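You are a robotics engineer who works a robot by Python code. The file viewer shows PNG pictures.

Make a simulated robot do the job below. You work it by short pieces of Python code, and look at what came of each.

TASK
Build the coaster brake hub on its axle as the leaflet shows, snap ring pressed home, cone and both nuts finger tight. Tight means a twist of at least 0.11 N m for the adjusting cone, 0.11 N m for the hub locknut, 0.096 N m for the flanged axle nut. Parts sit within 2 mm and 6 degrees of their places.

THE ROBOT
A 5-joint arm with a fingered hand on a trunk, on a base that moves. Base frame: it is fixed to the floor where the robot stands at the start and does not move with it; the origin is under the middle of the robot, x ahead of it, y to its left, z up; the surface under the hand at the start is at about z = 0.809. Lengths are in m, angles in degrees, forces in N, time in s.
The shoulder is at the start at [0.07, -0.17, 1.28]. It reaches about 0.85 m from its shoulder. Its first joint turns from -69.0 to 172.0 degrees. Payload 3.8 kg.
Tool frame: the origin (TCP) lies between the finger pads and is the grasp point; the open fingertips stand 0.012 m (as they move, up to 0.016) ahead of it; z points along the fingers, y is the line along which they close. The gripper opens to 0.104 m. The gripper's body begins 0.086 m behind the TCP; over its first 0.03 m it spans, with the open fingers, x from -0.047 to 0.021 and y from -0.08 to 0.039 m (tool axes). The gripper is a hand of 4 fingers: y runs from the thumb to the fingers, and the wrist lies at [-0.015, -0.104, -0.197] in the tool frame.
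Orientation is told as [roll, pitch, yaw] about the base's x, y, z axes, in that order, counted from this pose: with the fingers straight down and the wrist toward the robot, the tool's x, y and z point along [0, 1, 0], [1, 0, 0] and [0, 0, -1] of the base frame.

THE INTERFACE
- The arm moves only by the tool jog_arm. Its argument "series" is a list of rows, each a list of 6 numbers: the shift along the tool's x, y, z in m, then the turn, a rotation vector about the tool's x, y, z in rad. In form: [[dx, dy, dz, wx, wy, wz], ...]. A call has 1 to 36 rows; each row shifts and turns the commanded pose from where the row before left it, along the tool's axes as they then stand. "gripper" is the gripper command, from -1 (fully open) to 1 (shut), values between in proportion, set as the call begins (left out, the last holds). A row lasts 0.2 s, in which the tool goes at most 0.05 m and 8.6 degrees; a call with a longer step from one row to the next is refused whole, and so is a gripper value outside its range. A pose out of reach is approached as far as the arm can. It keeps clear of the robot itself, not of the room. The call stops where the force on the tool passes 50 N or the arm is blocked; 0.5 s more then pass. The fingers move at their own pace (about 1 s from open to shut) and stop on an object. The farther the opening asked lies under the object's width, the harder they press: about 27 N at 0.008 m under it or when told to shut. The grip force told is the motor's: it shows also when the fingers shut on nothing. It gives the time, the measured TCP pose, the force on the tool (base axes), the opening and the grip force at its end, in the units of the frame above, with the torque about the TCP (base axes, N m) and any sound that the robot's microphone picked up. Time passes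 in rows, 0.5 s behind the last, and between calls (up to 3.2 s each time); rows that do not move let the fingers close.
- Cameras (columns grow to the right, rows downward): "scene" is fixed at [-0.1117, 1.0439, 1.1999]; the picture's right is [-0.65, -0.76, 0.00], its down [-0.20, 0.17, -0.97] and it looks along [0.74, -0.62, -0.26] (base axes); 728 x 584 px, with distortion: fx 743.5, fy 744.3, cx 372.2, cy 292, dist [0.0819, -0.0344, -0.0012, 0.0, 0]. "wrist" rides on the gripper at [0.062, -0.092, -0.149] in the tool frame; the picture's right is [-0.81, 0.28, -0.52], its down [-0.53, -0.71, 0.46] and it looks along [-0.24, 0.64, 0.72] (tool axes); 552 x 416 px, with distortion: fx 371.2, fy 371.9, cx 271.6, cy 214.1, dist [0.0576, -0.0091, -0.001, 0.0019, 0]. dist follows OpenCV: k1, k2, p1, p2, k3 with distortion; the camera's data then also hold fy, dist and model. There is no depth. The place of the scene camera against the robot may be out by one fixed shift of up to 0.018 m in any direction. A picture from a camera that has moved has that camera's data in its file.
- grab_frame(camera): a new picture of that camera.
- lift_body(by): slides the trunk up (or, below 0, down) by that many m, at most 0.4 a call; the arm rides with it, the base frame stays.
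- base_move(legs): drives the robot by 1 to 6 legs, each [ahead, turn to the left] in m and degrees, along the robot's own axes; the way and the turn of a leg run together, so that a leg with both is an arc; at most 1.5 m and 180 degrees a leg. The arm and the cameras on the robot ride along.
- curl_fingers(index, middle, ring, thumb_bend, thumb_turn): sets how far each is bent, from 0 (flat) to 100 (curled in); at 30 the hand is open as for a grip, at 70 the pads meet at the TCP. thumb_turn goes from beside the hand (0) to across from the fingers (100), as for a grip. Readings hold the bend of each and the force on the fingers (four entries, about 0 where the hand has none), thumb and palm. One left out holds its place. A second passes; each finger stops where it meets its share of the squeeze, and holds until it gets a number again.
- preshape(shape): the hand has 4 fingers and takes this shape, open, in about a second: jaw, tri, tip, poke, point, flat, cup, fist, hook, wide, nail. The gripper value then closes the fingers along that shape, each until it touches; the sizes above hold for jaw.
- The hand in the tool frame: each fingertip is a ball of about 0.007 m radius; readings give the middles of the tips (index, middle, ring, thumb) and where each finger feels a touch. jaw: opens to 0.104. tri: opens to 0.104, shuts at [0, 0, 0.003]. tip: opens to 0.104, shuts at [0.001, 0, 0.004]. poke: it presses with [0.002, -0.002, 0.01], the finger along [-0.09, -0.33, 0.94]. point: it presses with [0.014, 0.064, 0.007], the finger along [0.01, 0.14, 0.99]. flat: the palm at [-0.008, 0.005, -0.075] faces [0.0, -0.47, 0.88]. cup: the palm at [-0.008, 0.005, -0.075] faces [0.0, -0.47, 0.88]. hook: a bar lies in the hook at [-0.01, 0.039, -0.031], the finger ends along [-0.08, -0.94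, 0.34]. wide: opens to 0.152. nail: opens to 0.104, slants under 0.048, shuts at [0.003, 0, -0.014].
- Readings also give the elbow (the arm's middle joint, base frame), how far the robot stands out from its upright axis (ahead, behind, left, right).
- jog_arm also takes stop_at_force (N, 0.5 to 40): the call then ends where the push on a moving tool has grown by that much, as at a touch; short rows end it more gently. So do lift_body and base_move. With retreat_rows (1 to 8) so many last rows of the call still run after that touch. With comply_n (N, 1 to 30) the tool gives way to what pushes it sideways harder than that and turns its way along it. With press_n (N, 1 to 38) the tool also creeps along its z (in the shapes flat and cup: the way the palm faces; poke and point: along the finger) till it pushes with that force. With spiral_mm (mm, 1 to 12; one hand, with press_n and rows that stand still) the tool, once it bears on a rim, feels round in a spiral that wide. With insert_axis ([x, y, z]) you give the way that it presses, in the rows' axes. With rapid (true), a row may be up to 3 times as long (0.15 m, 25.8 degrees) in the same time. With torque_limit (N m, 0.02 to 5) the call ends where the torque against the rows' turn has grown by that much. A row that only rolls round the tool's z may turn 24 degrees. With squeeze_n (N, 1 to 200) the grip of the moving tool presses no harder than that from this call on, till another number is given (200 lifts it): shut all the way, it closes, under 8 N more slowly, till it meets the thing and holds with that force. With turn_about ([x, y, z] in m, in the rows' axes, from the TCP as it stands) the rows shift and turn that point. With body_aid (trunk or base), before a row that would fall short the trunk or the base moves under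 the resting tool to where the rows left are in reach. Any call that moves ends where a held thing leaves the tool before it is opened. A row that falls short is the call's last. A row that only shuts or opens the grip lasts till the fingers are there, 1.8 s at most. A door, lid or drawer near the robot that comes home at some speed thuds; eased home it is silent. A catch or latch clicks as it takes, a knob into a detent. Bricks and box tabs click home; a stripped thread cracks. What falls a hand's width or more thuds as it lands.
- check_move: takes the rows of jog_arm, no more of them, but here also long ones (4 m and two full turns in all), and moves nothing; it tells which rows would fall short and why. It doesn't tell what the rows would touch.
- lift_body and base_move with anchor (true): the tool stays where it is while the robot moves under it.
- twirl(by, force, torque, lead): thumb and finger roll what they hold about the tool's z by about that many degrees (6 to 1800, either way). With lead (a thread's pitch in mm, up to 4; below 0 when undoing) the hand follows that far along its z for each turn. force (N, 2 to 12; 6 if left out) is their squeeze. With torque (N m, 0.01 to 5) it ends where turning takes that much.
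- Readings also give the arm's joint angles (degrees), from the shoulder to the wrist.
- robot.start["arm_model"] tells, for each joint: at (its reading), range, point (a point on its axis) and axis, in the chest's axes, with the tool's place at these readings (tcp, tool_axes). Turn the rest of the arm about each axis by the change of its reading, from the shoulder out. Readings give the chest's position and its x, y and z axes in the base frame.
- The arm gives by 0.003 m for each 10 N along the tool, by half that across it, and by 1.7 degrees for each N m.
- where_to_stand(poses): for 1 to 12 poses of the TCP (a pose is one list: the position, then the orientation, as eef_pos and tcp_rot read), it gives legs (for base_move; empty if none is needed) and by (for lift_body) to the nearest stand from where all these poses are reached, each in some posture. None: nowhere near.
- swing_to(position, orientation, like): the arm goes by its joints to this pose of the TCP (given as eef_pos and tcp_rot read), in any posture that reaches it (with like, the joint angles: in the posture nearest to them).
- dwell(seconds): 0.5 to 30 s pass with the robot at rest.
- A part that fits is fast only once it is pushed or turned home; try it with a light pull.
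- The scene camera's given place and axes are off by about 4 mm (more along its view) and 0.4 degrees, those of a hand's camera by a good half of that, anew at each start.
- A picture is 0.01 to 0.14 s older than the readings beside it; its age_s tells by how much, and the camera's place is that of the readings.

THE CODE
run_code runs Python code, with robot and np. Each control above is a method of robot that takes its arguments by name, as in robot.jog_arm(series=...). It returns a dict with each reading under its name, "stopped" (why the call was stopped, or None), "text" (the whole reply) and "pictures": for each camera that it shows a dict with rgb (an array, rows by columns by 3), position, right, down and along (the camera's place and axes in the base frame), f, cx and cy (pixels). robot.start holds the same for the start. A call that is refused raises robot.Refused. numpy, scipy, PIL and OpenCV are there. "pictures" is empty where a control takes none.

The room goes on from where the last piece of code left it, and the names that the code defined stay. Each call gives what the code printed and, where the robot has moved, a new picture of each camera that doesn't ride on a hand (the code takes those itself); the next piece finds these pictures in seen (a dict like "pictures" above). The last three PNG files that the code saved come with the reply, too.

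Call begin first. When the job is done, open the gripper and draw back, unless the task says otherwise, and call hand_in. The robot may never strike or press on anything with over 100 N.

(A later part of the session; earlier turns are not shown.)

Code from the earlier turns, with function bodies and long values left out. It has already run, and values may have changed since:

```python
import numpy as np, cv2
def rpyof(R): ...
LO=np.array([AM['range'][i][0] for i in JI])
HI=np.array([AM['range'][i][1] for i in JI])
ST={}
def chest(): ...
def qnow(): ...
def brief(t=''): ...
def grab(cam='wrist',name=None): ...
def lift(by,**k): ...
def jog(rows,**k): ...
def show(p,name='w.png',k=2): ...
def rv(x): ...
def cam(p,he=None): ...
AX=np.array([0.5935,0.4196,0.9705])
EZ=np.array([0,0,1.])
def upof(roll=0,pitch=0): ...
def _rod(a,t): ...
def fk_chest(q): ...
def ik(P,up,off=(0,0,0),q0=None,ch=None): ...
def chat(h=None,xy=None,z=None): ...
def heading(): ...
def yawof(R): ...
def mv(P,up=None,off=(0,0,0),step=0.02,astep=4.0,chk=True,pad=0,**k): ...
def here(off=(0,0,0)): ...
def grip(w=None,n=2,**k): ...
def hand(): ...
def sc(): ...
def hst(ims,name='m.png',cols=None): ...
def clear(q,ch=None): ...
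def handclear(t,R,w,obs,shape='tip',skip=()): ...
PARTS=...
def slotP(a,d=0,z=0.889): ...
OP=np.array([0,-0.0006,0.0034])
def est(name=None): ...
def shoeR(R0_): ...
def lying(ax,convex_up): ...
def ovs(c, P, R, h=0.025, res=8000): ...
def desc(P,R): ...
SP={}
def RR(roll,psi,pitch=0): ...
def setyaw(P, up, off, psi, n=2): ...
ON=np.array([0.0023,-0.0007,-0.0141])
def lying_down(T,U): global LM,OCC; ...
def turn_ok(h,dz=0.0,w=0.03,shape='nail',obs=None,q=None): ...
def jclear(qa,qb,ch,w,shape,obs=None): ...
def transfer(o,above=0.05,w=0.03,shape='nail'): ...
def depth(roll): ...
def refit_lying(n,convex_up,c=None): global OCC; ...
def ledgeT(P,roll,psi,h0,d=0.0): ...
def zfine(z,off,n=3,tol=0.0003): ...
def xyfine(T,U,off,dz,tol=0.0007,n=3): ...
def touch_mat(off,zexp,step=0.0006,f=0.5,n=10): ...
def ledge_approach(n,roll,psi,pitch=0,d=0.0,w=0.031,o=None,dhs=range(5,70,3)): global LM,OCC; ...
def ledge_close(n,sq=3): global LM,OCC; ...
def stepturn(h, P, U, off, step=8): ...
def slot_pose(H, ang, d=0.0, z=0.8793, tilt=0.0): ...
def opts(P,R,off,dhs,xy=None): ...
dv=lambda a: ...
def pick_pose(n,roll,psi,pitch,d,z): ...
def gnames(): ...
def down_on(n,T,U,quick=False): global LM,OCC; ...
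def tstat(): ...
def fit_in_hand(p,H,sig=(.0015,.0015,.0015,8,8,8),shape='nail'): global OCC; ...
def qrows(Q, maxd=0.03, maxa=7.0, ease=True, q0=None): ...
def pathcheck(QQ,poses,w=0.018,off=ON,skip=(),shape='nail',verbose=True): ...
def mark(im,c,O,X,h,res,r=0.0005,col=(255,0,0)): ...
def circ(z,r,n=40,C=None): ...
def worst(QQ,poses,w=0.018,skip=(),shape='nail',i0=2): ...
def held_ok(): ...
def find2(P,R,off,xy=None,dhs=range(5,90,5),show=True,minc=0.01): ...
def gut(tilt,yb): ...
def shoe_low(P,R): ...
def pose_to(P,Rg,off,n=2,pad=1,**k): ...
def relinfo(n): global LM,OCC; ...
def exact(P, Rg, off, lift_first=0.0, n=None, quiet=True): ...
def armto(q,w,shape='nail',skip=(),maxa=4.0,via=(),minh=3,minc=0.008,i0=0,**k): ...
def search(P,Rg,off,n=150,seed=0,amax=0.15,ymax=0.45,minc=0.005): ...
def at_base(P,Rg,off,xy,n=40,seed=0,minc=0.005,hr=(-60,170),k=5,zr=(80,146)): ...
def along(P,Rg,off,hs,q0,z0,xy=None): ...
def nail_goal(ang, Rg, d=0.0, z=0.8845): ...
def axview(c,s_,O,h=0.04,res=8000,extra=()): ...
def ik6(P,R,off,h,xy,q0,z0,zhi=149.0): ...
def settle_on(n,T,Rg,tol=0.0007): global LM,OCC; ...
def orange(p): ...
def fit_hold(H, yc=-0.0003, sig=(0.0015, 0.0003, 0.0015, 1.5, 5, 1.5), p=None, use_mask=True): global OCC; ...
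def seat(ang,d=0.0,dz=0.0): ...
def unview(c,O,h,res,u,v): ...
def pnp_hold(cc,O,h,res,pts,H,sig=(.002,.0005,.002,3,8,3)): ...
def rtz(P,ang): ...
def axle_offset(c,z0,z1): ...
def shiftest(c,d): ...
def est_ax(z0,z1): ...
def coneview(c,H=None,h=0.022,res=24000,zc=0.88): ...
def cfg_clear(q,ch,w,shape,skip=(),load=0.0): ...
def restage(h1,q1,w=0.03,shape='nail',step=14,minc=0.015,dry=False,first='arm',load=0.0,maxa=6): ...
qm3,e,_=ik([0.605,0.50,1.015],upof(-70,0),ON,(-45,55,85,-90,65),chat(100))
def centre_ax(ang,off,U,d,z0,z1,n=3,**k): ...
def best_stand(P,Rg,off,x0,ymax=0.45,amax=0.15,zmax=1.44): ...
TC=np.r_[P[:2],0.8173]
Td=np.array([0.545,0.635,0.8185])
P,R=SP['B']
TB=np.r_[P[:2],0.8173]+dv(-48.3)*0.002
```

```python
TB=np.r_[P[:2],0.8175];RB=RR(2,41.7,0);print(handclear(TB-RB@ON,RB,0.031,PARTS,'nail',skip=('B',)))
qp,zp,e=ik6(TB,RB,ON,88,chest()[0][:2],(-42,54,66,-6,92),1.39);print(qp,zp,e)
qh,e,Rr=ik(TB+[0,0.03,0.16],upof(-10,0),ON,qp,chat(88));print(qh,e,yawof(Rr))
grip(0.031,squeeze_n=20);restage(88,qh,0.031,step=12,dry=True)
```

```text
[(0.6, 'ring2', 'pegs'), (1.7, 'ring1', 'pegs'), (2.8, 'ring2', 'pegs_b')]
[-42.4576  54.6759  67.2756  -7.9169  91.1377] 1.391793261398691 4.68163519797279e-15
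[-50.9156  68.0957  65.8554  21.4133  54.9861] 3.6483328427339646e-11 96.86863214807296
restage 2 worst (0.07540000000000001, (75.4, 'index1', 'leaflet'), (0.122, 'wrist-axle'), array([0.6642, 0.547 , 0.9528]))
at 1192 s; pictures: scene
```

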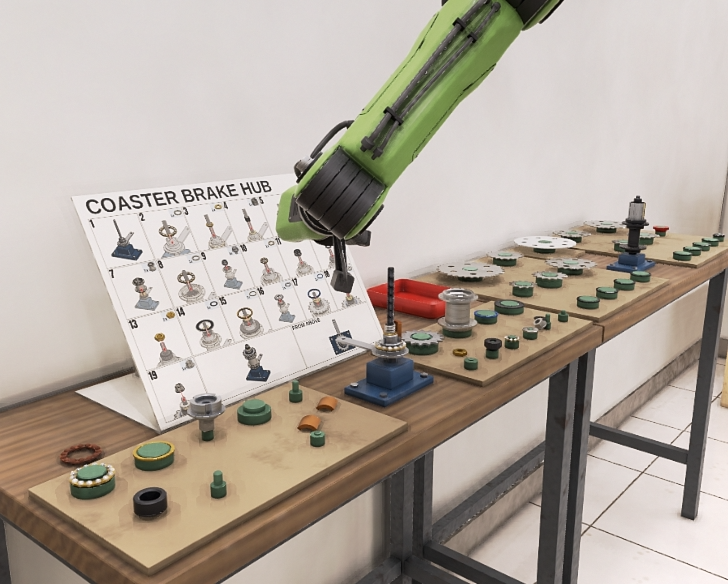

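```python
TB=np.r_[P[:2],0.8175]-dv(41.7)*0.002
qp,zp,e=ik6(TB,RB,ON,88,chest()[0][:2],qp,zp)
restage(88,qh,0.031,step=12)
qp,zp,e=ik6(TB,RB,ON,heading(),chest()[0][:2],qp,zp);armto(qp,0.031,minh=15)
lift(zp+0.04-chest()[0][2],stop_at_force=3);LM=None;c=est();print(c['n'],here(ON)-TB,rpyof(c['R']))
hst(refit_lying('B',True,c),'a.png')
```

```text
restage 2 worst (0.07540000000000001, (75.4, 'index1', 'leaflet'), (0.122, 'wrist-axle'), array([0.6642, 0.547 , 0.9528]))
restage t 1200.3 p [0.5869, 0.5629, 0.9627] rpy [-10.1, 0.1, 96.8] F [-0.4, -0.2, 0.0] T [-0.02, 0.01, -0.04] op 0.0316 g 0.1 q [-51.0, 68.1, 65.8, 21.5, 54.8] base [-0.0403, 0.3729, 87.7] cz 1.4888
rows 17 ((0.048, 'wrist-axle'), (63.1, 'palm', 'axle')) zmin 0.897
10 [ 0.0011 -0.002   0.0413] [ 1.8742 -0.0508 41.5565]
P [0.5832 0.5338 0.8149] convex az/el 80.0 89.5 chord 41.8 -0.4 axis 131.8 -0.3
at 1209 s; pictures: scene, a.png
```

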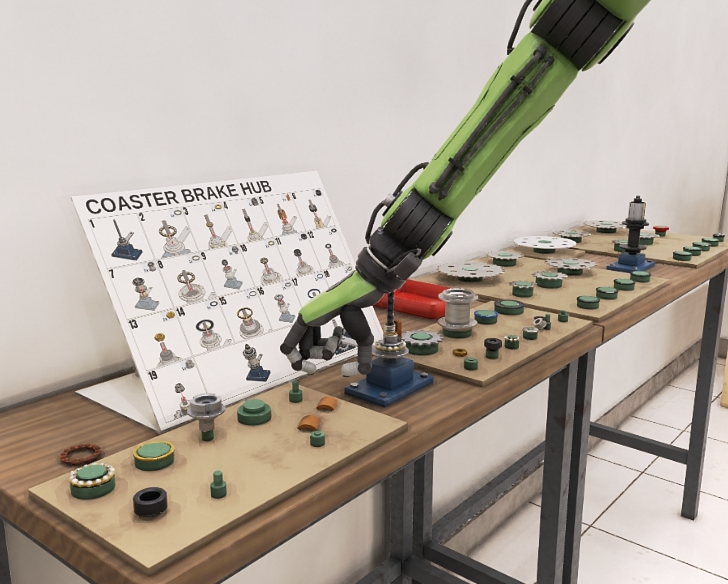

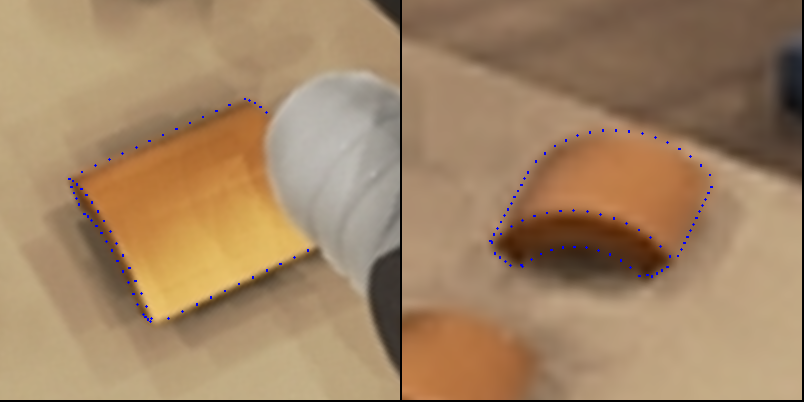

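```python
P,R=SP['B'];TB=np.r_[P[:2],0.8195]-dv(41.8)*0.0018
H=settle_on('B',TB,RB)
def touch_down(step=0.0007,n=9,f=0.5):
    for i in range(n):
        ff=ST['finger forces']
        if max(ff)>f:break
        lift(-step)
    print('touch',i,ST['finger forces'],ST.get('touch'),here(ON))
touch_down();H=relinfo('B')
```

```text
[3.1, 2.5, 0.0, 0.1, 0.1, 0.0]
[0.5821 0.5336 0.8197] [ 2.4 -0.2 42.2] in hand [ 1.5  0.2 -9.3] chord [-0.007  1.     0.009] tips [[5.2, 21.2, -0.2], [5.9, -24.2, 0.3]]
touch 0 [3.1, 2.5, 0.0, 0.1, 0.1, 0.0] [[-0.0051, 0.0399, -0.0143], [-0.0132, 0.0394, -0.0284], None, None] [0.5821 0.5336 0.8197]
[0.5821 0.5336 0.8197] [ 2.4 -0.2 42.2] in hand [ 1.5  0.2 -9.3] chord [-0.007  1.     0.009] tips [[5.2, 21.2, -0.2], [5.9, -24.2, 0.3]]
at 1217 s; pictures: scene
```

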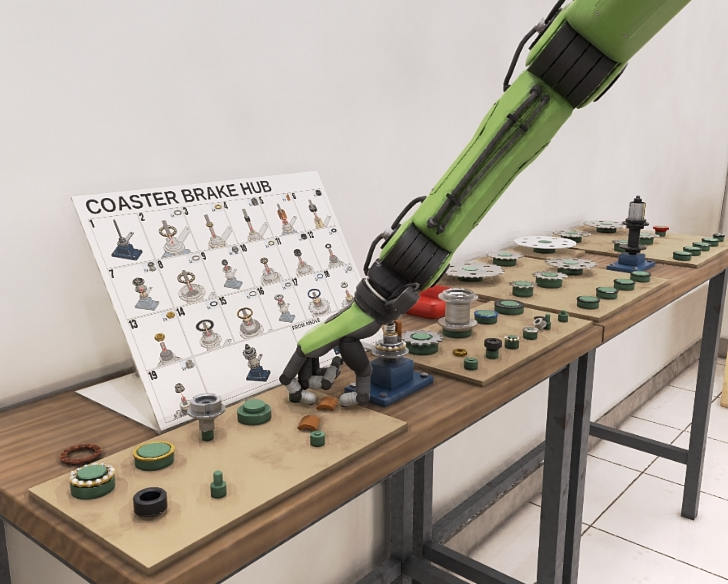

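```python
PARTS['pegs']=(0.622,0.552,0.0035,0.836);PARTS['pegs_b']=(0.622,0.552,0.0075,0.824)
lift(0.002);est();Ub=upof(2,0)
exact(here(ON)-dv(42)*0.004+dv(132)*0.001,RB,ON);print(ST['finger forces'])
c=zfine(0.8182,ON);print(here(ON),ST['finger forces'])
exact(here(ON)-dv(42)*0.016,RB,ON,n=5);print(ST['finger forces']);LM=None;c=est();print(here(ON),rpyof(c['R']))
SP['B']=(SP['B'][0]-dv(42)*0.016,SP['B'][1])
lift(0.012);c=est();hst(refit_lying('B',True,c),'a.png')
```

```text
[0.1, 0.1, 0.0, 0.1, 0.0, 0.1]
[0.5789 0.5304 0.8183] [0.0, 0.0, 0.0, 0.0, 0.0, 0.0]
[12.1, 0.0, 0.0, 0.1, 0.1, 0.0]
[0.5695 0.5212 0.823 ] [ 1.8644 -0.1076 41.7162]
P [0.5726 0.5255 0.8145] convex az/el 128.1 89.9 chord 36.7 0.0 axis 126.7 -0.1
at 1224 s; pictures: scene, a.png
```

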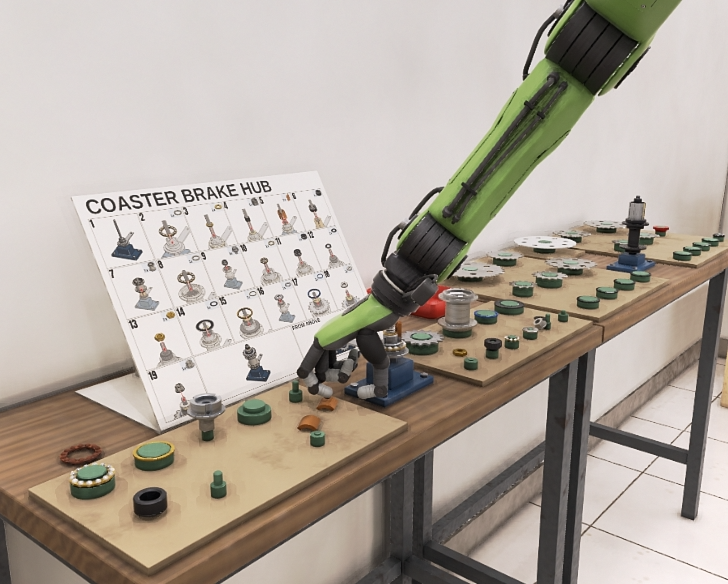

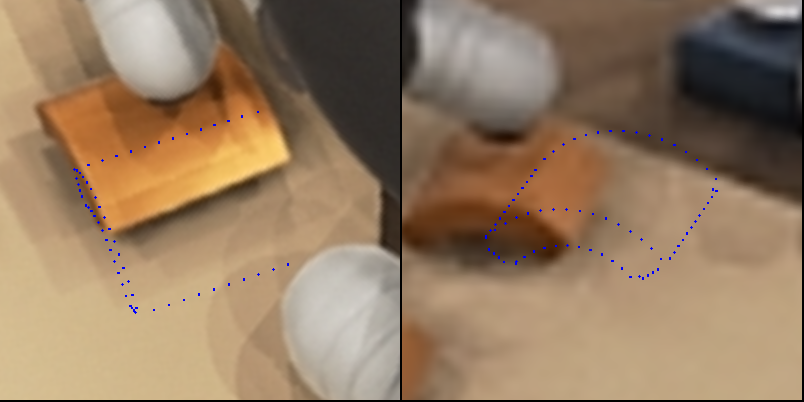

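```python
lift(0.02);c=est();SP['B']=(np.array([0.582,0.533,0.8147]),lying(132,True));ims=refit_lying('B',True,c);hst(ims,'a.png')
def pl(P,roll,psi,off,w,shape,skip,hs,q0,z0):
    Rg=RR(roll,psi);print(np.round(P,3),roll,psi,handclear(np.array(P)-Rg@off,Rg,w,PARTS,shape,skip=skip));return along(P,Rg,off,hs,q0,z0)
hs=range(76,96,4)
o1=pl(np.r_[SP['C'][0][:2],0.8185],0,-47.2,OP,0.036,'tip',('C',),hs,(15,33,40,-80,115),1.42)
o2=pl([0.535,0.645,0.8185],0,30,OP,0.036,'tip',('C',),hs,(-45,65,85,-40,105),1.3)
o3=pl(np.r_[SP['B'][0][:2],0.8185],0,-48,OP,0.036,'tip',('B','C'),hs,(15,33,40,-80,115),1.42)
o4=pl([0.548,0.548,0.8185],0,-68,OP,0.036,'tip',('B','C'),hs,(15,33,40,-80,115),1.42)
```

```text
P [0.5829 0.5336 0.8149] convex az/el 66.5 89.5 chord 41.6 -0.4 axis 131.6 -0.2
[0.552 0.583 0.818] 0 -47.2 [(4.2, 'thumb0', 'pegw'), (6.7, 'thumb1', 'pegw'), (7.3, 'index0', 'B')]
  h 76 z 1.383 [  6.  33.  69. -92. 114.] sens 14.2 (0.072, 'wrist-table')
  h 80 z 1.438 [  6.  32.  54. -80. 118.] sens 9.8 (0.072, 'wrist-table')
  h 84 z 1.478 [  9.  32.  37. -69. 120.] sens 13.6 (0.072, 'wrist-table')
[0.535 0.645 0.818] 0 30 [(6.5, 'index2', 'driver'), (7.5, 'index1', 'driver'), (15.0, 'index0', 'driver')]
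[0.583 0.534 0.818] 0 -48 [(25.4, 'index0', 'plate'), (25.6, 'index1', 'plate'), (28.7, 'index0', 'pegs_b')]
  h 76 z 1.443 [  7.  34.  50. -75. 114.] sens 19.9 (0.072, 'wrist-table')
  h 80 z 1.478 [ 10.  33.  34. -64. 116.] sens 27.2 (0.072, 'wrist-table')
[0.548 0.548 0.818] 0 -68 [(13.7, 'thumb1', 'pegw'), (15.2, 'thumb0', 'pegw'), (32.2, 'thumb2', 'pegw')]
  h 76 z 1.455 [ 16.  29.  37. -81. 129.] sens 7.6 (0.072, 'wrist-table')
  h 80 z 1.481 [ 22.  30.  18. -68. 129.] sens -7.6 (0.072, 'wrist-table')
at 1225 s; pictures: scene, a.png
```

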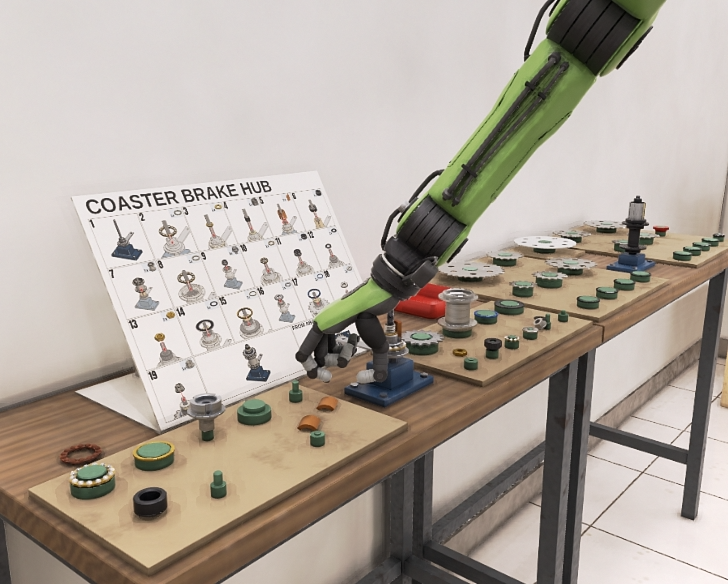

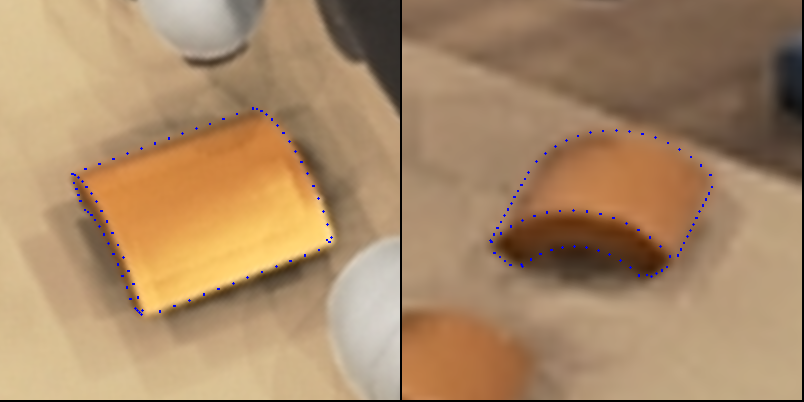

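```python
P,R=SP['B'];T1=np.r_[P[:2],0.8178]-dv(41.6)*0.0045+dv(131.6)*0.0005
q1,z1,e=ik6(T1,RR(2,41.6),ON,heading(),chest()[0][:2],qnow(),1.39);print(q1,z1,e)
for a in (221.6,205):
  for L in (0.008,0.016):
    q,e,Rr=ik(T1+dv(a)*L,Ub,ON,q1,chat(None,None,z1));print(a,L,q.round(),round(e,4),round(yawof(Rr),1))
```

```text
[-41.791   53.7643  67.1333  -8.1141  90.0111] 1.3964612051090055 3.794868171939298e-10
221.6 0.008 [-43.  54.  65.  -0.  84.] 0.0 50.3
221.6 0.016 [-44.  54.  64.   4.  80.] 0.0 55.5
205 0.008 [-43.  54.  65.  -1.  84.] 0.0 50.0
205 0.016 [-44.  54.  65.   3.  80.] 0.0 55.1
at 1225 s; pictures: none, as the robot has not moved
```

```python
LM=(shoeR(R),np.r_[P,0,0,0],'nail');est();exact(T1+[0,0,0.02],RR(2,41.6),ON);est();print(here(ON)-T1)
lift(T1[2]+0.001-here(ON)[2],stop_at_force=2);est();touch_down();lift(0.001);H=relinfo('B')
r=mv(here(ON)-dv(38)*0.014+[0,0,0.0003],Ub,ON,step=0.004,stop_at_force=4);print(ST['finger forces']);LM=None;c=est();print(here(ON),rpyof(c['R']))
SP['B']=(SP['B'][0]-dv(40)*0.012,lying(138,True))
lift(0.015);c=est();hst(refit_lying('B',True,c),'a.png')
```

```text
[-0.0005 -0.0009  0.0207]
touch 4 [0.6, 0.0, 0.0, 0.0, 0.9, 0.1] [[0.0054, 0.0189, -0.0072], None, None, [-0.0018, -0.0259, -0.007]] [0.5794 0.5312 0.8155]
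[0.5795 0.5304 0.8168] [ 1.8  0.1 41.7] in hand [  2.4   3.9 -12.2] chord [-0.001  1.     0.006] tips [[1.7, 19.7, -0.1], [3.0, -28.0, -0.2]]
[0.0, 0.1, 0.1, 0.0, 0.0, 0.1]
[0.5684 0.5213 0.8187] [ 1.9779 -0.2507 56.0728]
P [0.5732 0.5252 0.815 ] convex az/el 125.8 89.8 chord 51.6 -0.1 axis 141.6 -0.2
at 1234 s; pictures: scene, a.png
```

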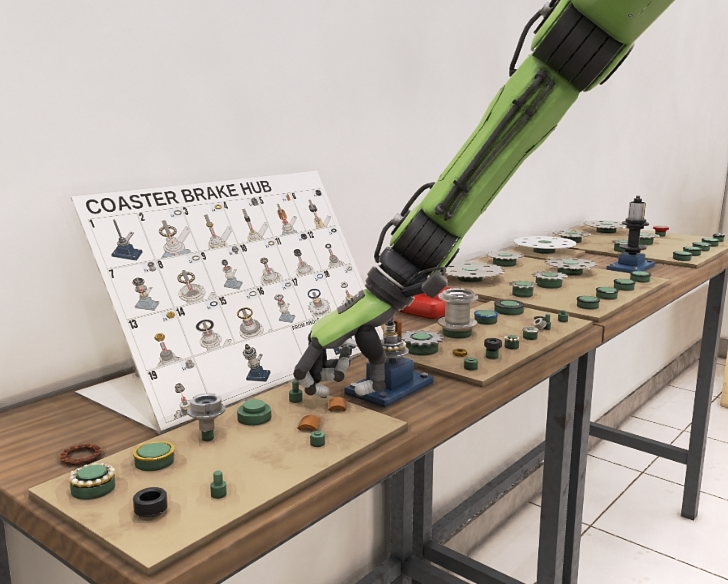

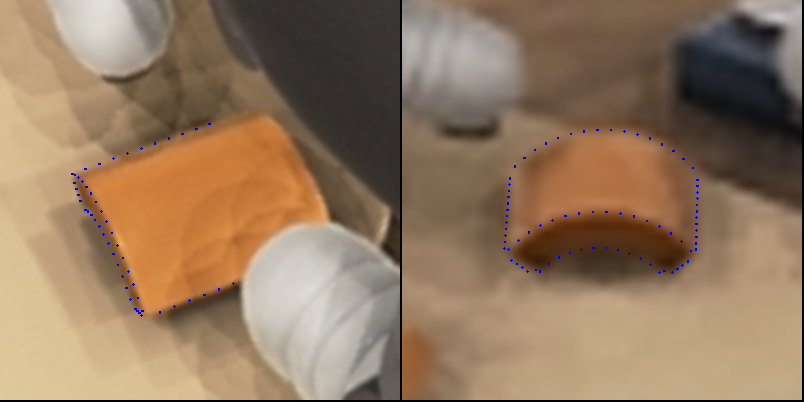

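```python
P,R=SP['B'];PARTS['B']=(*P[:2],0.017,0.82);RB=RR(3,51.6,0);TB=np.r_[P[:2],0.8175]
print(handclear(TB-RB@ON,RB,0.031,PARTS,'nail',skip=('B',)))
LM=(shoeR(R),np.r_[P,0,0,0],'nail');est();exact(np.r_[TB[:2],here(ON)[2]],RB,ON)
H=settle_on('B',TB,RB);touch_down();lift(0.0012);H=relinfo('B');print(ST['finger forces'])
grip(None,n=2,squeeze_n=5);print(tstat(),ST['mean force']);hand()
lift(0.007);print(tstat())
p=grab();cc=cam(p);s_=sc();O=cc['tcp']+cc['R']@H[0];hst([ovs(cc,O,None,0.022,14000),ovs(s_,O,None,0.022,14000)],'a.png')
```

```text
[(8.6, 'ring2', 'pegs_b'), (9.1, 'index1', 'pegs_b'), (9.1, 'ring2', 'pegs')]
[0.0, 0.0, 0.0, 0.0, 0.1, 0.1]
[0.5728 0.526  0.8177] [ 2.8 -0.3 51.4] in hand [  1.4  -1.1 -11.4] chord [0.004 1.    0.006] tips [[1.1, 24.1, 0.3], [3.9, -22.9, 0.8]]
touch 1 [0.7, 0.1, 0.1, 0.0, 0.1, 0.0] [[0.0069, 0.0187, -0.0062], None, None, None] [0.573  0.5258 0.8169]
[0.5731 0.5256 0.8175] [ 2.8 -0.4 51.5] in hand [  1.9  -1.  -11.6] chord [0.003 1.    0.008] tips [[0.9, 24.0, -0.2], [3.7, -23.0, 0.3]]
[0.0, 0.1, 0.0, 0.1, 0.0, 0.1]
(0.0152, 6.3, 6.4, [[1.1, 10.2, -7.9], [4.1, -12.0, -8.9]]) [-0.11, -0.1, 0.13]
op 0.0152 g 5.0 ff [6.3, 0.1, 0.0, 0.1, 6.4, 0.1] bend [73.0, 97.0, 99.0, 50.0, 100.0] tips [[3.9, 14.7, -12.8], [-9.3, -4.2, -54.1], [-24.8, -7.0, -62.0], [2.8, -17.6, -14.0]] {'touch': [[0.0011, 0.0102, -0.0079], None, None, [0.0041, -0.012, -0.0089]]}
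(0.0151, 6.4, 6.4, [[1.2, 10.2, -8.2], [3.7, -11.8, -7.9]])
at 1241 s; pictures: scene, a.png
```

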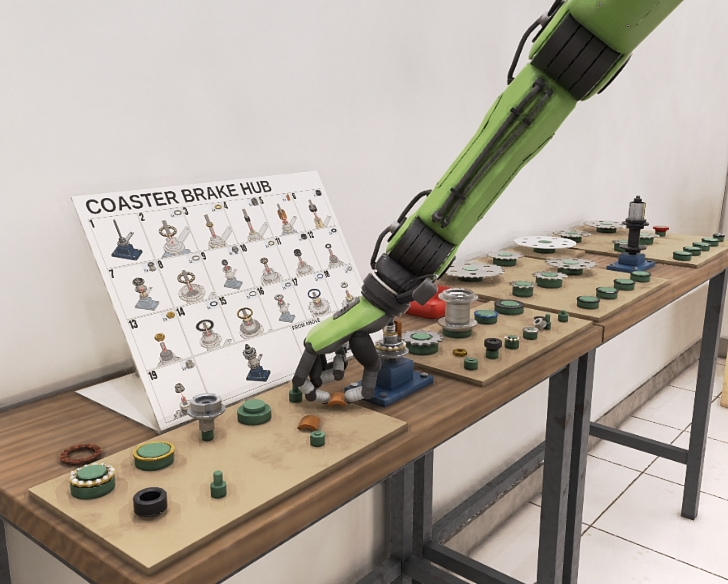

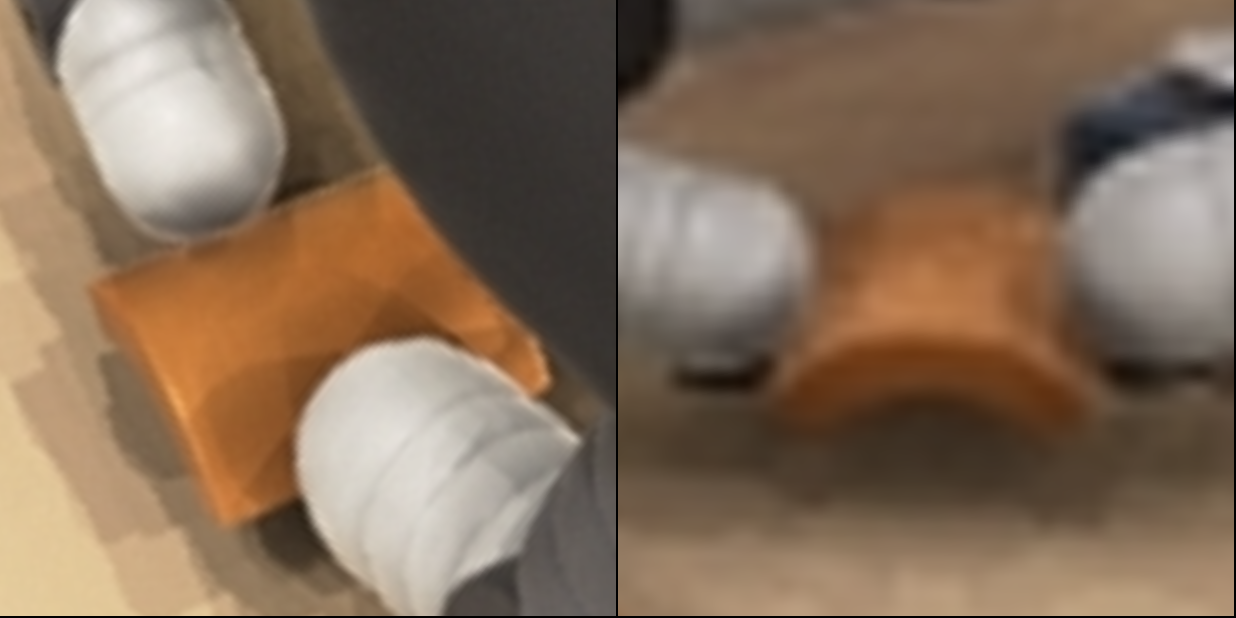

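```python
RCV=np.array([[0,0,-1.],[0,-1,0],[-1,0,0]])
HB=(np.array([0.002,-0.0008,-0.0099]),rv(np.radians([0,-4,0]))@RCV)
t0=ST['time'];ims=[]
for i in range(4):
    lift(0.008);lift(-0.008);jog([[0,0.002,0,0,0,0],[0,-0.002,0,0,0,0]]*2+[[0]*6]*8)
    HB,im=fit_hold(HB,yc=-0.0008,sig=(.001,.0003,.001,2,3,2));ims.append(cv2.resize(im,(480,480)));print(round(ST['time']-t0,1),tstat())
    if not held_ok(): break
hst(ims,'a.png')
```

```text
hold [ 1.4 -0.8 -9.9] X [ 0.073  0.009 -0.997] Z [-0.997 -0.02  -0.073]
4.4 (0.0151, 6.6, 6.6, [[0.2, 10.4, -7.9], [3.6, -12.2, -7.9]])
hold [  1.4  -0.8 -10. ] X [ 0.081  0.021 -0.996] Z [-0.997 -0.018 -0.081]
8.5 (0.0151, 6.7, 6.7, [[1.3, 10.8, -7.4], [4.3, -12.8, -7.4]])
hold [  1.4  -0.8 -10. ] X [ 0.079  0.023 -0.997] Z [-0.997 -0.018 -0.08 ]
12.7 (0.0151, 6.9, 6.8, [[1.4, 10.0, -8.2], [4.2, -11.5, -7.6]])
hold [  1.4  -0.8 -10. ] X [ 0.081  0.026 -0.996] Z [-0.997 -0.017 -0.081]
16.8 (0.015, 7.1, 7.1, [[1.3, 9.8, -7.8], [4.2, -11.7, -7.8]])
at 1258 s; pictures: scene, a.png
```

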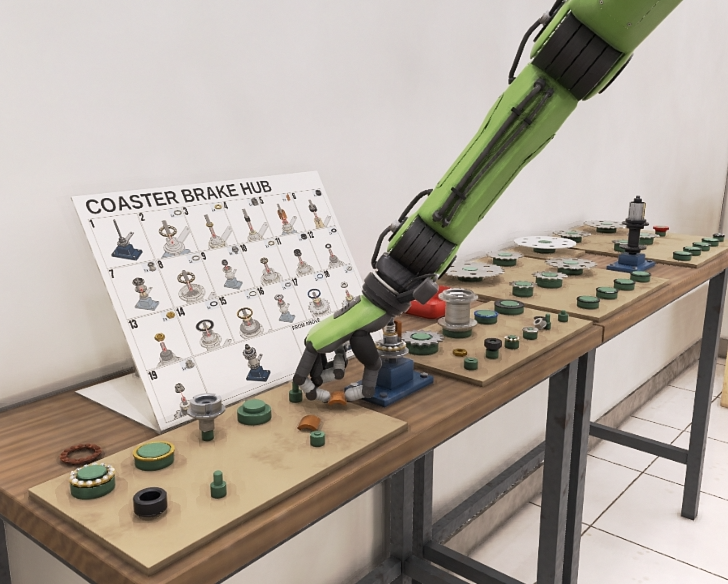

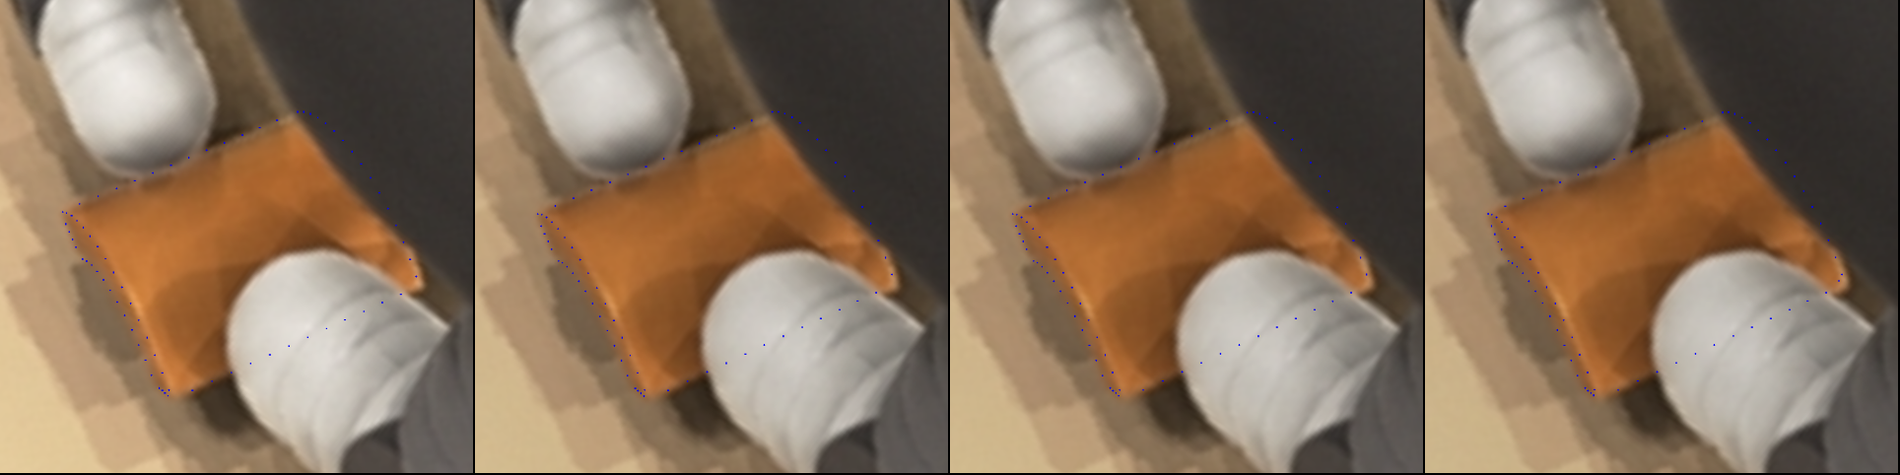

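```python
Pslot=seat(159.8,0.0015)
for xy in ((-0.04,0.373),(-0.11,0.30),(-0.135,0.275)):
    print(xy)
    for roll in (-84,):
        o=along(Pslot,RR(roll,69.8),HB[0],range(38,56,3),(28,45,116,-74,-45),0.94,xy=np.array(xy))
```

```text
(-0.04, 0.373)
  h 38 z 0.87 [ 38.  29. 139. -96. -64.] sens -0.3 (0.034, 'wrist-table')
  h 41 z 0.908 [ 27.  40. 141. -90. -51.] sens -0.6 (0.034, 'wrist-table')
(-0.11, 0.3)
  h 50 z 0.877 [ 34.  45. 125. -85. -50.] sens -0.4 (0.034, 'wrist-table')
  h 53 z 0.912 [ 22.  57. 127. -81. -35.] sens -0.8 (0.034, 'wrist-table')
(-0.135, 0.275)
  h 53 z 0.867 [ 37.  47. 119. -82. -51.] sens -0.3 (0.034, 'wrist-table')
at 1258 s; pictures: none, as the robot has not moved
```

```python
brief()
```

```text
Rof (rpy)
rpyof (R)
Kof (p)
Rc (p)
ray (p, u, v)
onz (p, u, v, z)
proj (p, X)
tri (rays)
crop (p, box, k=4, name='c.png', grid=0)
least_squares (fun, x0, jac='2-point', bounds=(-inf, inf), method='trf', ftol=1e-08, xtol=1e-08, gtol=1e-08, x_scale=None, loss='linear', f_scale=1.0, diff_step=None, tr_solver=None, tr_options=None, jac_sparsity=None, max_nfev=None, verbose=0, args=(), kwargs=None, callback=None, workers=None)
fk_chest (q)
ik_down (pc, q0=(40, 0, 70, -70, 0), zdir=(0, 0, -1))
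upd (r, show=False)
pos ()
rot ()
chest ()
qnow ()
brief (t='')
grab (cam='wrist', name=None)
base (legs, **k)
lift (by, **k)
fk_world (q, ch=None)
plan_pose (P, zdir=(0, 0, -1), q0=None, ch=None)
rows_from (poses, p0=None, R0_=None)
jog (rows, **k)
path (P, zdir=(0, 0, -1), step=0.02, astep=4.0)
go (P, zdir=(0, 0, -1), step=0.02, **k)
show (p, name='w.png', k=2)
W (X, Y)
ldist (P)
rect (p, u0, v0, u1, v1, res=5000, name='r.png')
cpt (x, y, z)
shift (a, b, box=(20, 120, 220, 330))
zlean (side, fwd=0.0, yaw=None)
snap (name)
mont (names, cols=3, name='m.png', k=1)
patch (p, u, v, h, res=2500, mask=None)
subpk (c)
orth (M)
fused (p)
mkcam (p, c, R)
pj (p, c, R, X)
rv (x)
BA (OBS, X0)
cam (p, he=None)
scam (p)
handcrop (ps, r=(70, 95, 70, 35), k=3)
wtips (p, k=1)
warp (c, O, eu, ev, hu, v0, v1, res)
top (c, P, h=0.03, res=8000, circ=(), ticks=True, gam=1)
side (c, P, z0, z1, h=0.03, res=8000, circ=(), gam=1)
hst (ims, name='m.png', cols=None)
tri_px (*obs, k=2)
look (name)
upof (roll=0, pitch=0)
_rod (a, t)
fk_all (q)
ik (P, up, off=(0, 0, 0), q0=None, ch=None)
chat (h=None, xy=None, z=None)
heading ()
segd (a, b, c, d)
clear (q, ch=None)
yawof (R)
scan (P, up, off=(0, 0, 0), hs=None, xy=None, z=None, q0=(20, 0, 100, -80, 0))
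localize (p, mask=None, verbose=False)
est (name=None)
cur ()
plan (P, up=None, off=(0, 0, 0), step=0.02, astep=4.0, chk=True)
mv (P, up=None, off=(0, 0, 0), step=0.02, astep=4.0, chk=True, pad=0, **k)
here (off=(0, 0, 0))
rel (d, up=None, off=(0, 0, 0), **k)
fine (P, up=None, off=(0, 0, 0), tol=0.0005, n=4, name=None, **k)
turn (h)
G (w)
grip (w=None, n=2, **k)
hand ()
tipsw ()
sc ()
axp (z, dx=0, dy=0)
pair (c, O, rs, h=0.016, res=14000, gam=1, name='a.png', dz=0.02)
solve (dx, dy, du, dz)
map_coordinates (input, coordinates, output=None, order=3, mode='constant', cval=0.0, prefilter=True)
gaussian_filter1d (input, sigma, axis=-1, order=0, output=None, mode='reflect', cval=0.0, truncate=4.0, *, radius=None)
edges (c, X, Tn, rad, pol=None)
fitmodel (model, x0, sig, cams, rads=(4, 2.5, 1.5, 1.2), pol=None)
shoe_outline (ri, ro, ha)
shoe_model (x, c)
overlay (c, model, x, h=0.02, res=9000, O=None, gam=1)
handcaps (w, shape='tip')
handclear (t, R, w, obs, shape='tip', skip=())
stands (P, up, off, psi, xs, ys, hs, tol=2.0)
slotP (a, d=0, z=0.889)
tab (P, roll, xy, dhs=(0, 10, 20, 30, 40))
best_heading (P, up, off, psi, lo=-5, hi=45)
shoe6 (x, c)
setocc (shape='tip', w=None)
visible (c, X)
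overlay_s (c, model, x, O, z0, z1, h=0.02, res=9000, gam=1)
totool (x)
toworld (o, Zt)
fitheld (HELD, sig=(0.0015, 0.0015, 0.001, 4, 3, 4), show=True)
corner (x, dz=0.0035)
_plan0 (P, up=None, off=(0, 0, 0), step=0.02, astep=4.0, chk=True)
tipcirc (c, im, O, z1, h, res)
touches (n=6)
peek ()
inside_shoe (P, m=0.0003)
shoe_edges ()
shoeR (R0_)
fitshoe (P, R, cams, sig=(0.002, 0.002, 0.002, 6, 6, 6), rads=(4, 3, 2, 1.5, 1.2))
lying (ax, convex_up)
standing (cv)
ovs (c, P, R, h=0.025, res=8000)
desc (P, R)
hold_now (P, R)
held_w (H)
see_held (H, shape='nail', sig=(0.0015, 0.0015, 0.0015, 6, 6, 6), name='a.png', pre=(), h=0.025, res=10000)
drive (xy, h)
rng (P, roll, xy, off=array([ 0.0015, -0.0005, -0.0143]), zs=(1.14, 1.2, 1.26, 1.34, 1.42), dhs=range(5, 70, 5))
RR (roll, psi, pitch=0)
ik6 (P, R, off, h, xy, q0, z0, zhi=149.0)
find (P, R, off, xy=None, dhs=range(5, 66, 3), n=3, quiet=False)
jpath (q1, chk=True, obs=None, w=0.03, shape='nail', zmin=0.83)
jmv (q1, **k)
stage (o, zh=1.02, T=None)
mforce (n=3)
touchavg (n=5)
turn_ok (h, dz=0.0, w=0.03, shape='nail', obs=None, q=None)
jclear (qa, qb, ch, w, shape, obs=None)
transfer (o, above=0.05, w=0.03, shape='nail')
upto (z, off)
trunk_for (z)
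setyaw (P, up, off, psi, n=2)
goto (P, R, off, above=0.05, w=0.03, shape='nail', o=None)
depth (roll)
lying_approach (P, R, roll, psi, h0, d=0.0, w=0.031, skip=(), o=None)
lying_down (T, U)
refit_lying (n, convex_up, c=None)
ledgeT (P, roll, psi, h0, d=0.0)
zfine (z, off, n=3, tol=0.0003)
xyfine (T, U, off, dz, tol=0.0007, n=3)
touch_mat (off, zexp, step=0.0006, f=0.5, n=10)
ledge_approach (n, roll, psi, pitch=0, d=0.0, w=0.031, o=None, dhs=range(5, 70, 3))
ledge_close (n, sq=3)
stepturn (h, P, U, off, step=8)
slot_pose (H, ang, d=0.0, z=0.8793, tilt=0.0)
opts (P, R, off, dhs, xy=None)
dv (a)
pick_pose (n, roll, psi, pitch, d, z)
down_on (n, T, U, quick=False)
gnames ()
tstat ()
fit_in_hand (p, H, sig=(0.0015, 0.0015, 0.0015, 8, 8, 8), shape='nail')
qrows (Q, maxd=0.03, maxa=7.0, ease=True, q0=None)
pathcheck (QQ, poses, w=0.018, off=array([ 0.0023, -0.0007, -0.0141]), skip=(), shape='nail', verbose=True)
mark (im, c, O, X, h, res, r=0.0005, col=(255, 0, 0))
circ (z, r, n=40, C=None)
worst (QQ, poses, w=0.018, skip=(), shape='nail', i0=2)
held_ok ()
find2 (P, R, off, xy=None, dhs=range(5, 90, 5), show=True, minc=0.01)
gut (tilt, yb)
shoe_low (P, R)
pose_to (P, Rg, off, n=2, pad=1, **k)
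relinfo (n)
exact (P, Rg, off, lift_first=0.0, n=None, quiet=True)
armto (q, w, shape='nail', skip=(), maxa=4.0, via=(), minh=3, minc=0.008, i0=0, **k)
search (P, Rg, off, n=150, seed=0, amax=0.15, ymax=0.45, minc=0.005)
at_base (P, Rg, off, xy, n=40, seed=0, minc=0.005, hr=(-60, 170), k=5, zr=(80, 146))
along (P, Rg, off, hs, q0, z0, xy=None)
nail_goal (ang, Rg, d=0.0, z=0.8845)
axview (c, s_, O, h=0.04, res=8000, extra=())
settle_on (n, T, Rg, tol=0.0007)
orange (p)
fit_hold (H, yc=-0.0003, sig=(0.0015, 0.0003, 0.0015, 1.5, 5, 1.5), p=None, use_mask=True)
seat (ang, d=0.0, dz=0.0)
unview (c, O, h, res, u, v)
pnp_hold (cc, O, h, res, pts, H, sig=(0.002, 0.0005, 0.002, 3, 8, 3))
rtz (P, ang)
axle_offset (c, z0, z1)
shiftest (c, d)
est_ax (z0, z1)
coneview (c, H=None, h=0.022, res=24000, zc=0.88)
cfg_clear (q, ch, w, shape, skip=(), load=0.0)
restage (h1, q1, w=0.03, shape='nail', step=14, minc=0.015, dry=False, first='arm', load=0.0, maxa=6)
centre_ax (ang, off, U, d, z0, z1, n=3, **k)
best_stand (P, Rg, off, x0, ymax=0.45, amax=0.15, zmax=1.44)
touch_down (step=0.0007, n=9, f=0.5)
pl (P, roll, psi, off, w, shape, skip, hs, q0, z0)
 t 1257.6 p [0.5748, 0.5247, 0.8117] rpy [2.8, -0.3, 51.5] F [0.3, -0.2, -0.7] T [0.0, -0.03, -0.01] op 0.015 g 4.9 q [-42.3, 53.6, 63.5, 2.4, 82.7] base [-0.0403, 0.3728, 87.7] cz 1.4059
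at 1258 s; pictures: none, as the robot has not moved
```

```python
print(HB); print(ST.keys())
print(ST.get('trunk'), chest())
tstat()
r=lift(0.075)
brief(); tstat()
p=grab('wrist'); show(p,'w.png',2)
```

```text
(array([ 0.0014, -0.0008, -0.01  ]), array([[ 0.0807,  0.0194, -0.9966],
       [ 0.0256, -0.9995, -0.0173],
       [-0.9964, -0.0241, -0.0811]]))
dict_keys(['stopped', 'text', 'time', 'eef_pos', 'tcp_rot', 'ft_force', 'ft_torque', 'opening', 'grip_force', 'shape', 'bend', 'finger forces', 'fingertips', 'joint angles', 'elbow', 'trunk travel left (down, up)', 'robot x, y, heading', 'stands out', 'chest position', 'chest axes', 'arm_model', "joints allow a turn about the tool's z of", 'out of reach, approached as far as the arm can', 'stopped in row 4', 'stopped in row 2', 'stopped in row 5', 'stops so far', 'stopped in leg 3', 'stopped in leg 1', 'stopped in row 3', 'mean force', 'touch'])
None (array([-0.0391,  0.3762,  1.4059]), array([[ 0.0381, -0.9993,  0.0003],
       [ 0.9993,  0.0381,  0.    ],
       [ 0.    ,  0.0003,  1.    ]]))
 t 1259.0 p [0.5739, 0.5267, 0.8857] rpy [3.0, -0.1, 51.5] F [-0.3, -0.8, -0.4] T [-0.03, -0.04, -0.01] op 0.015 g 5.1 q [-42.9, 54.2, 64.2, 2.1, 83.4] base [-0.0403, 0.3728, 87.7] cz 1.4777
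at 1259 s; pictures: scene, w.png
```

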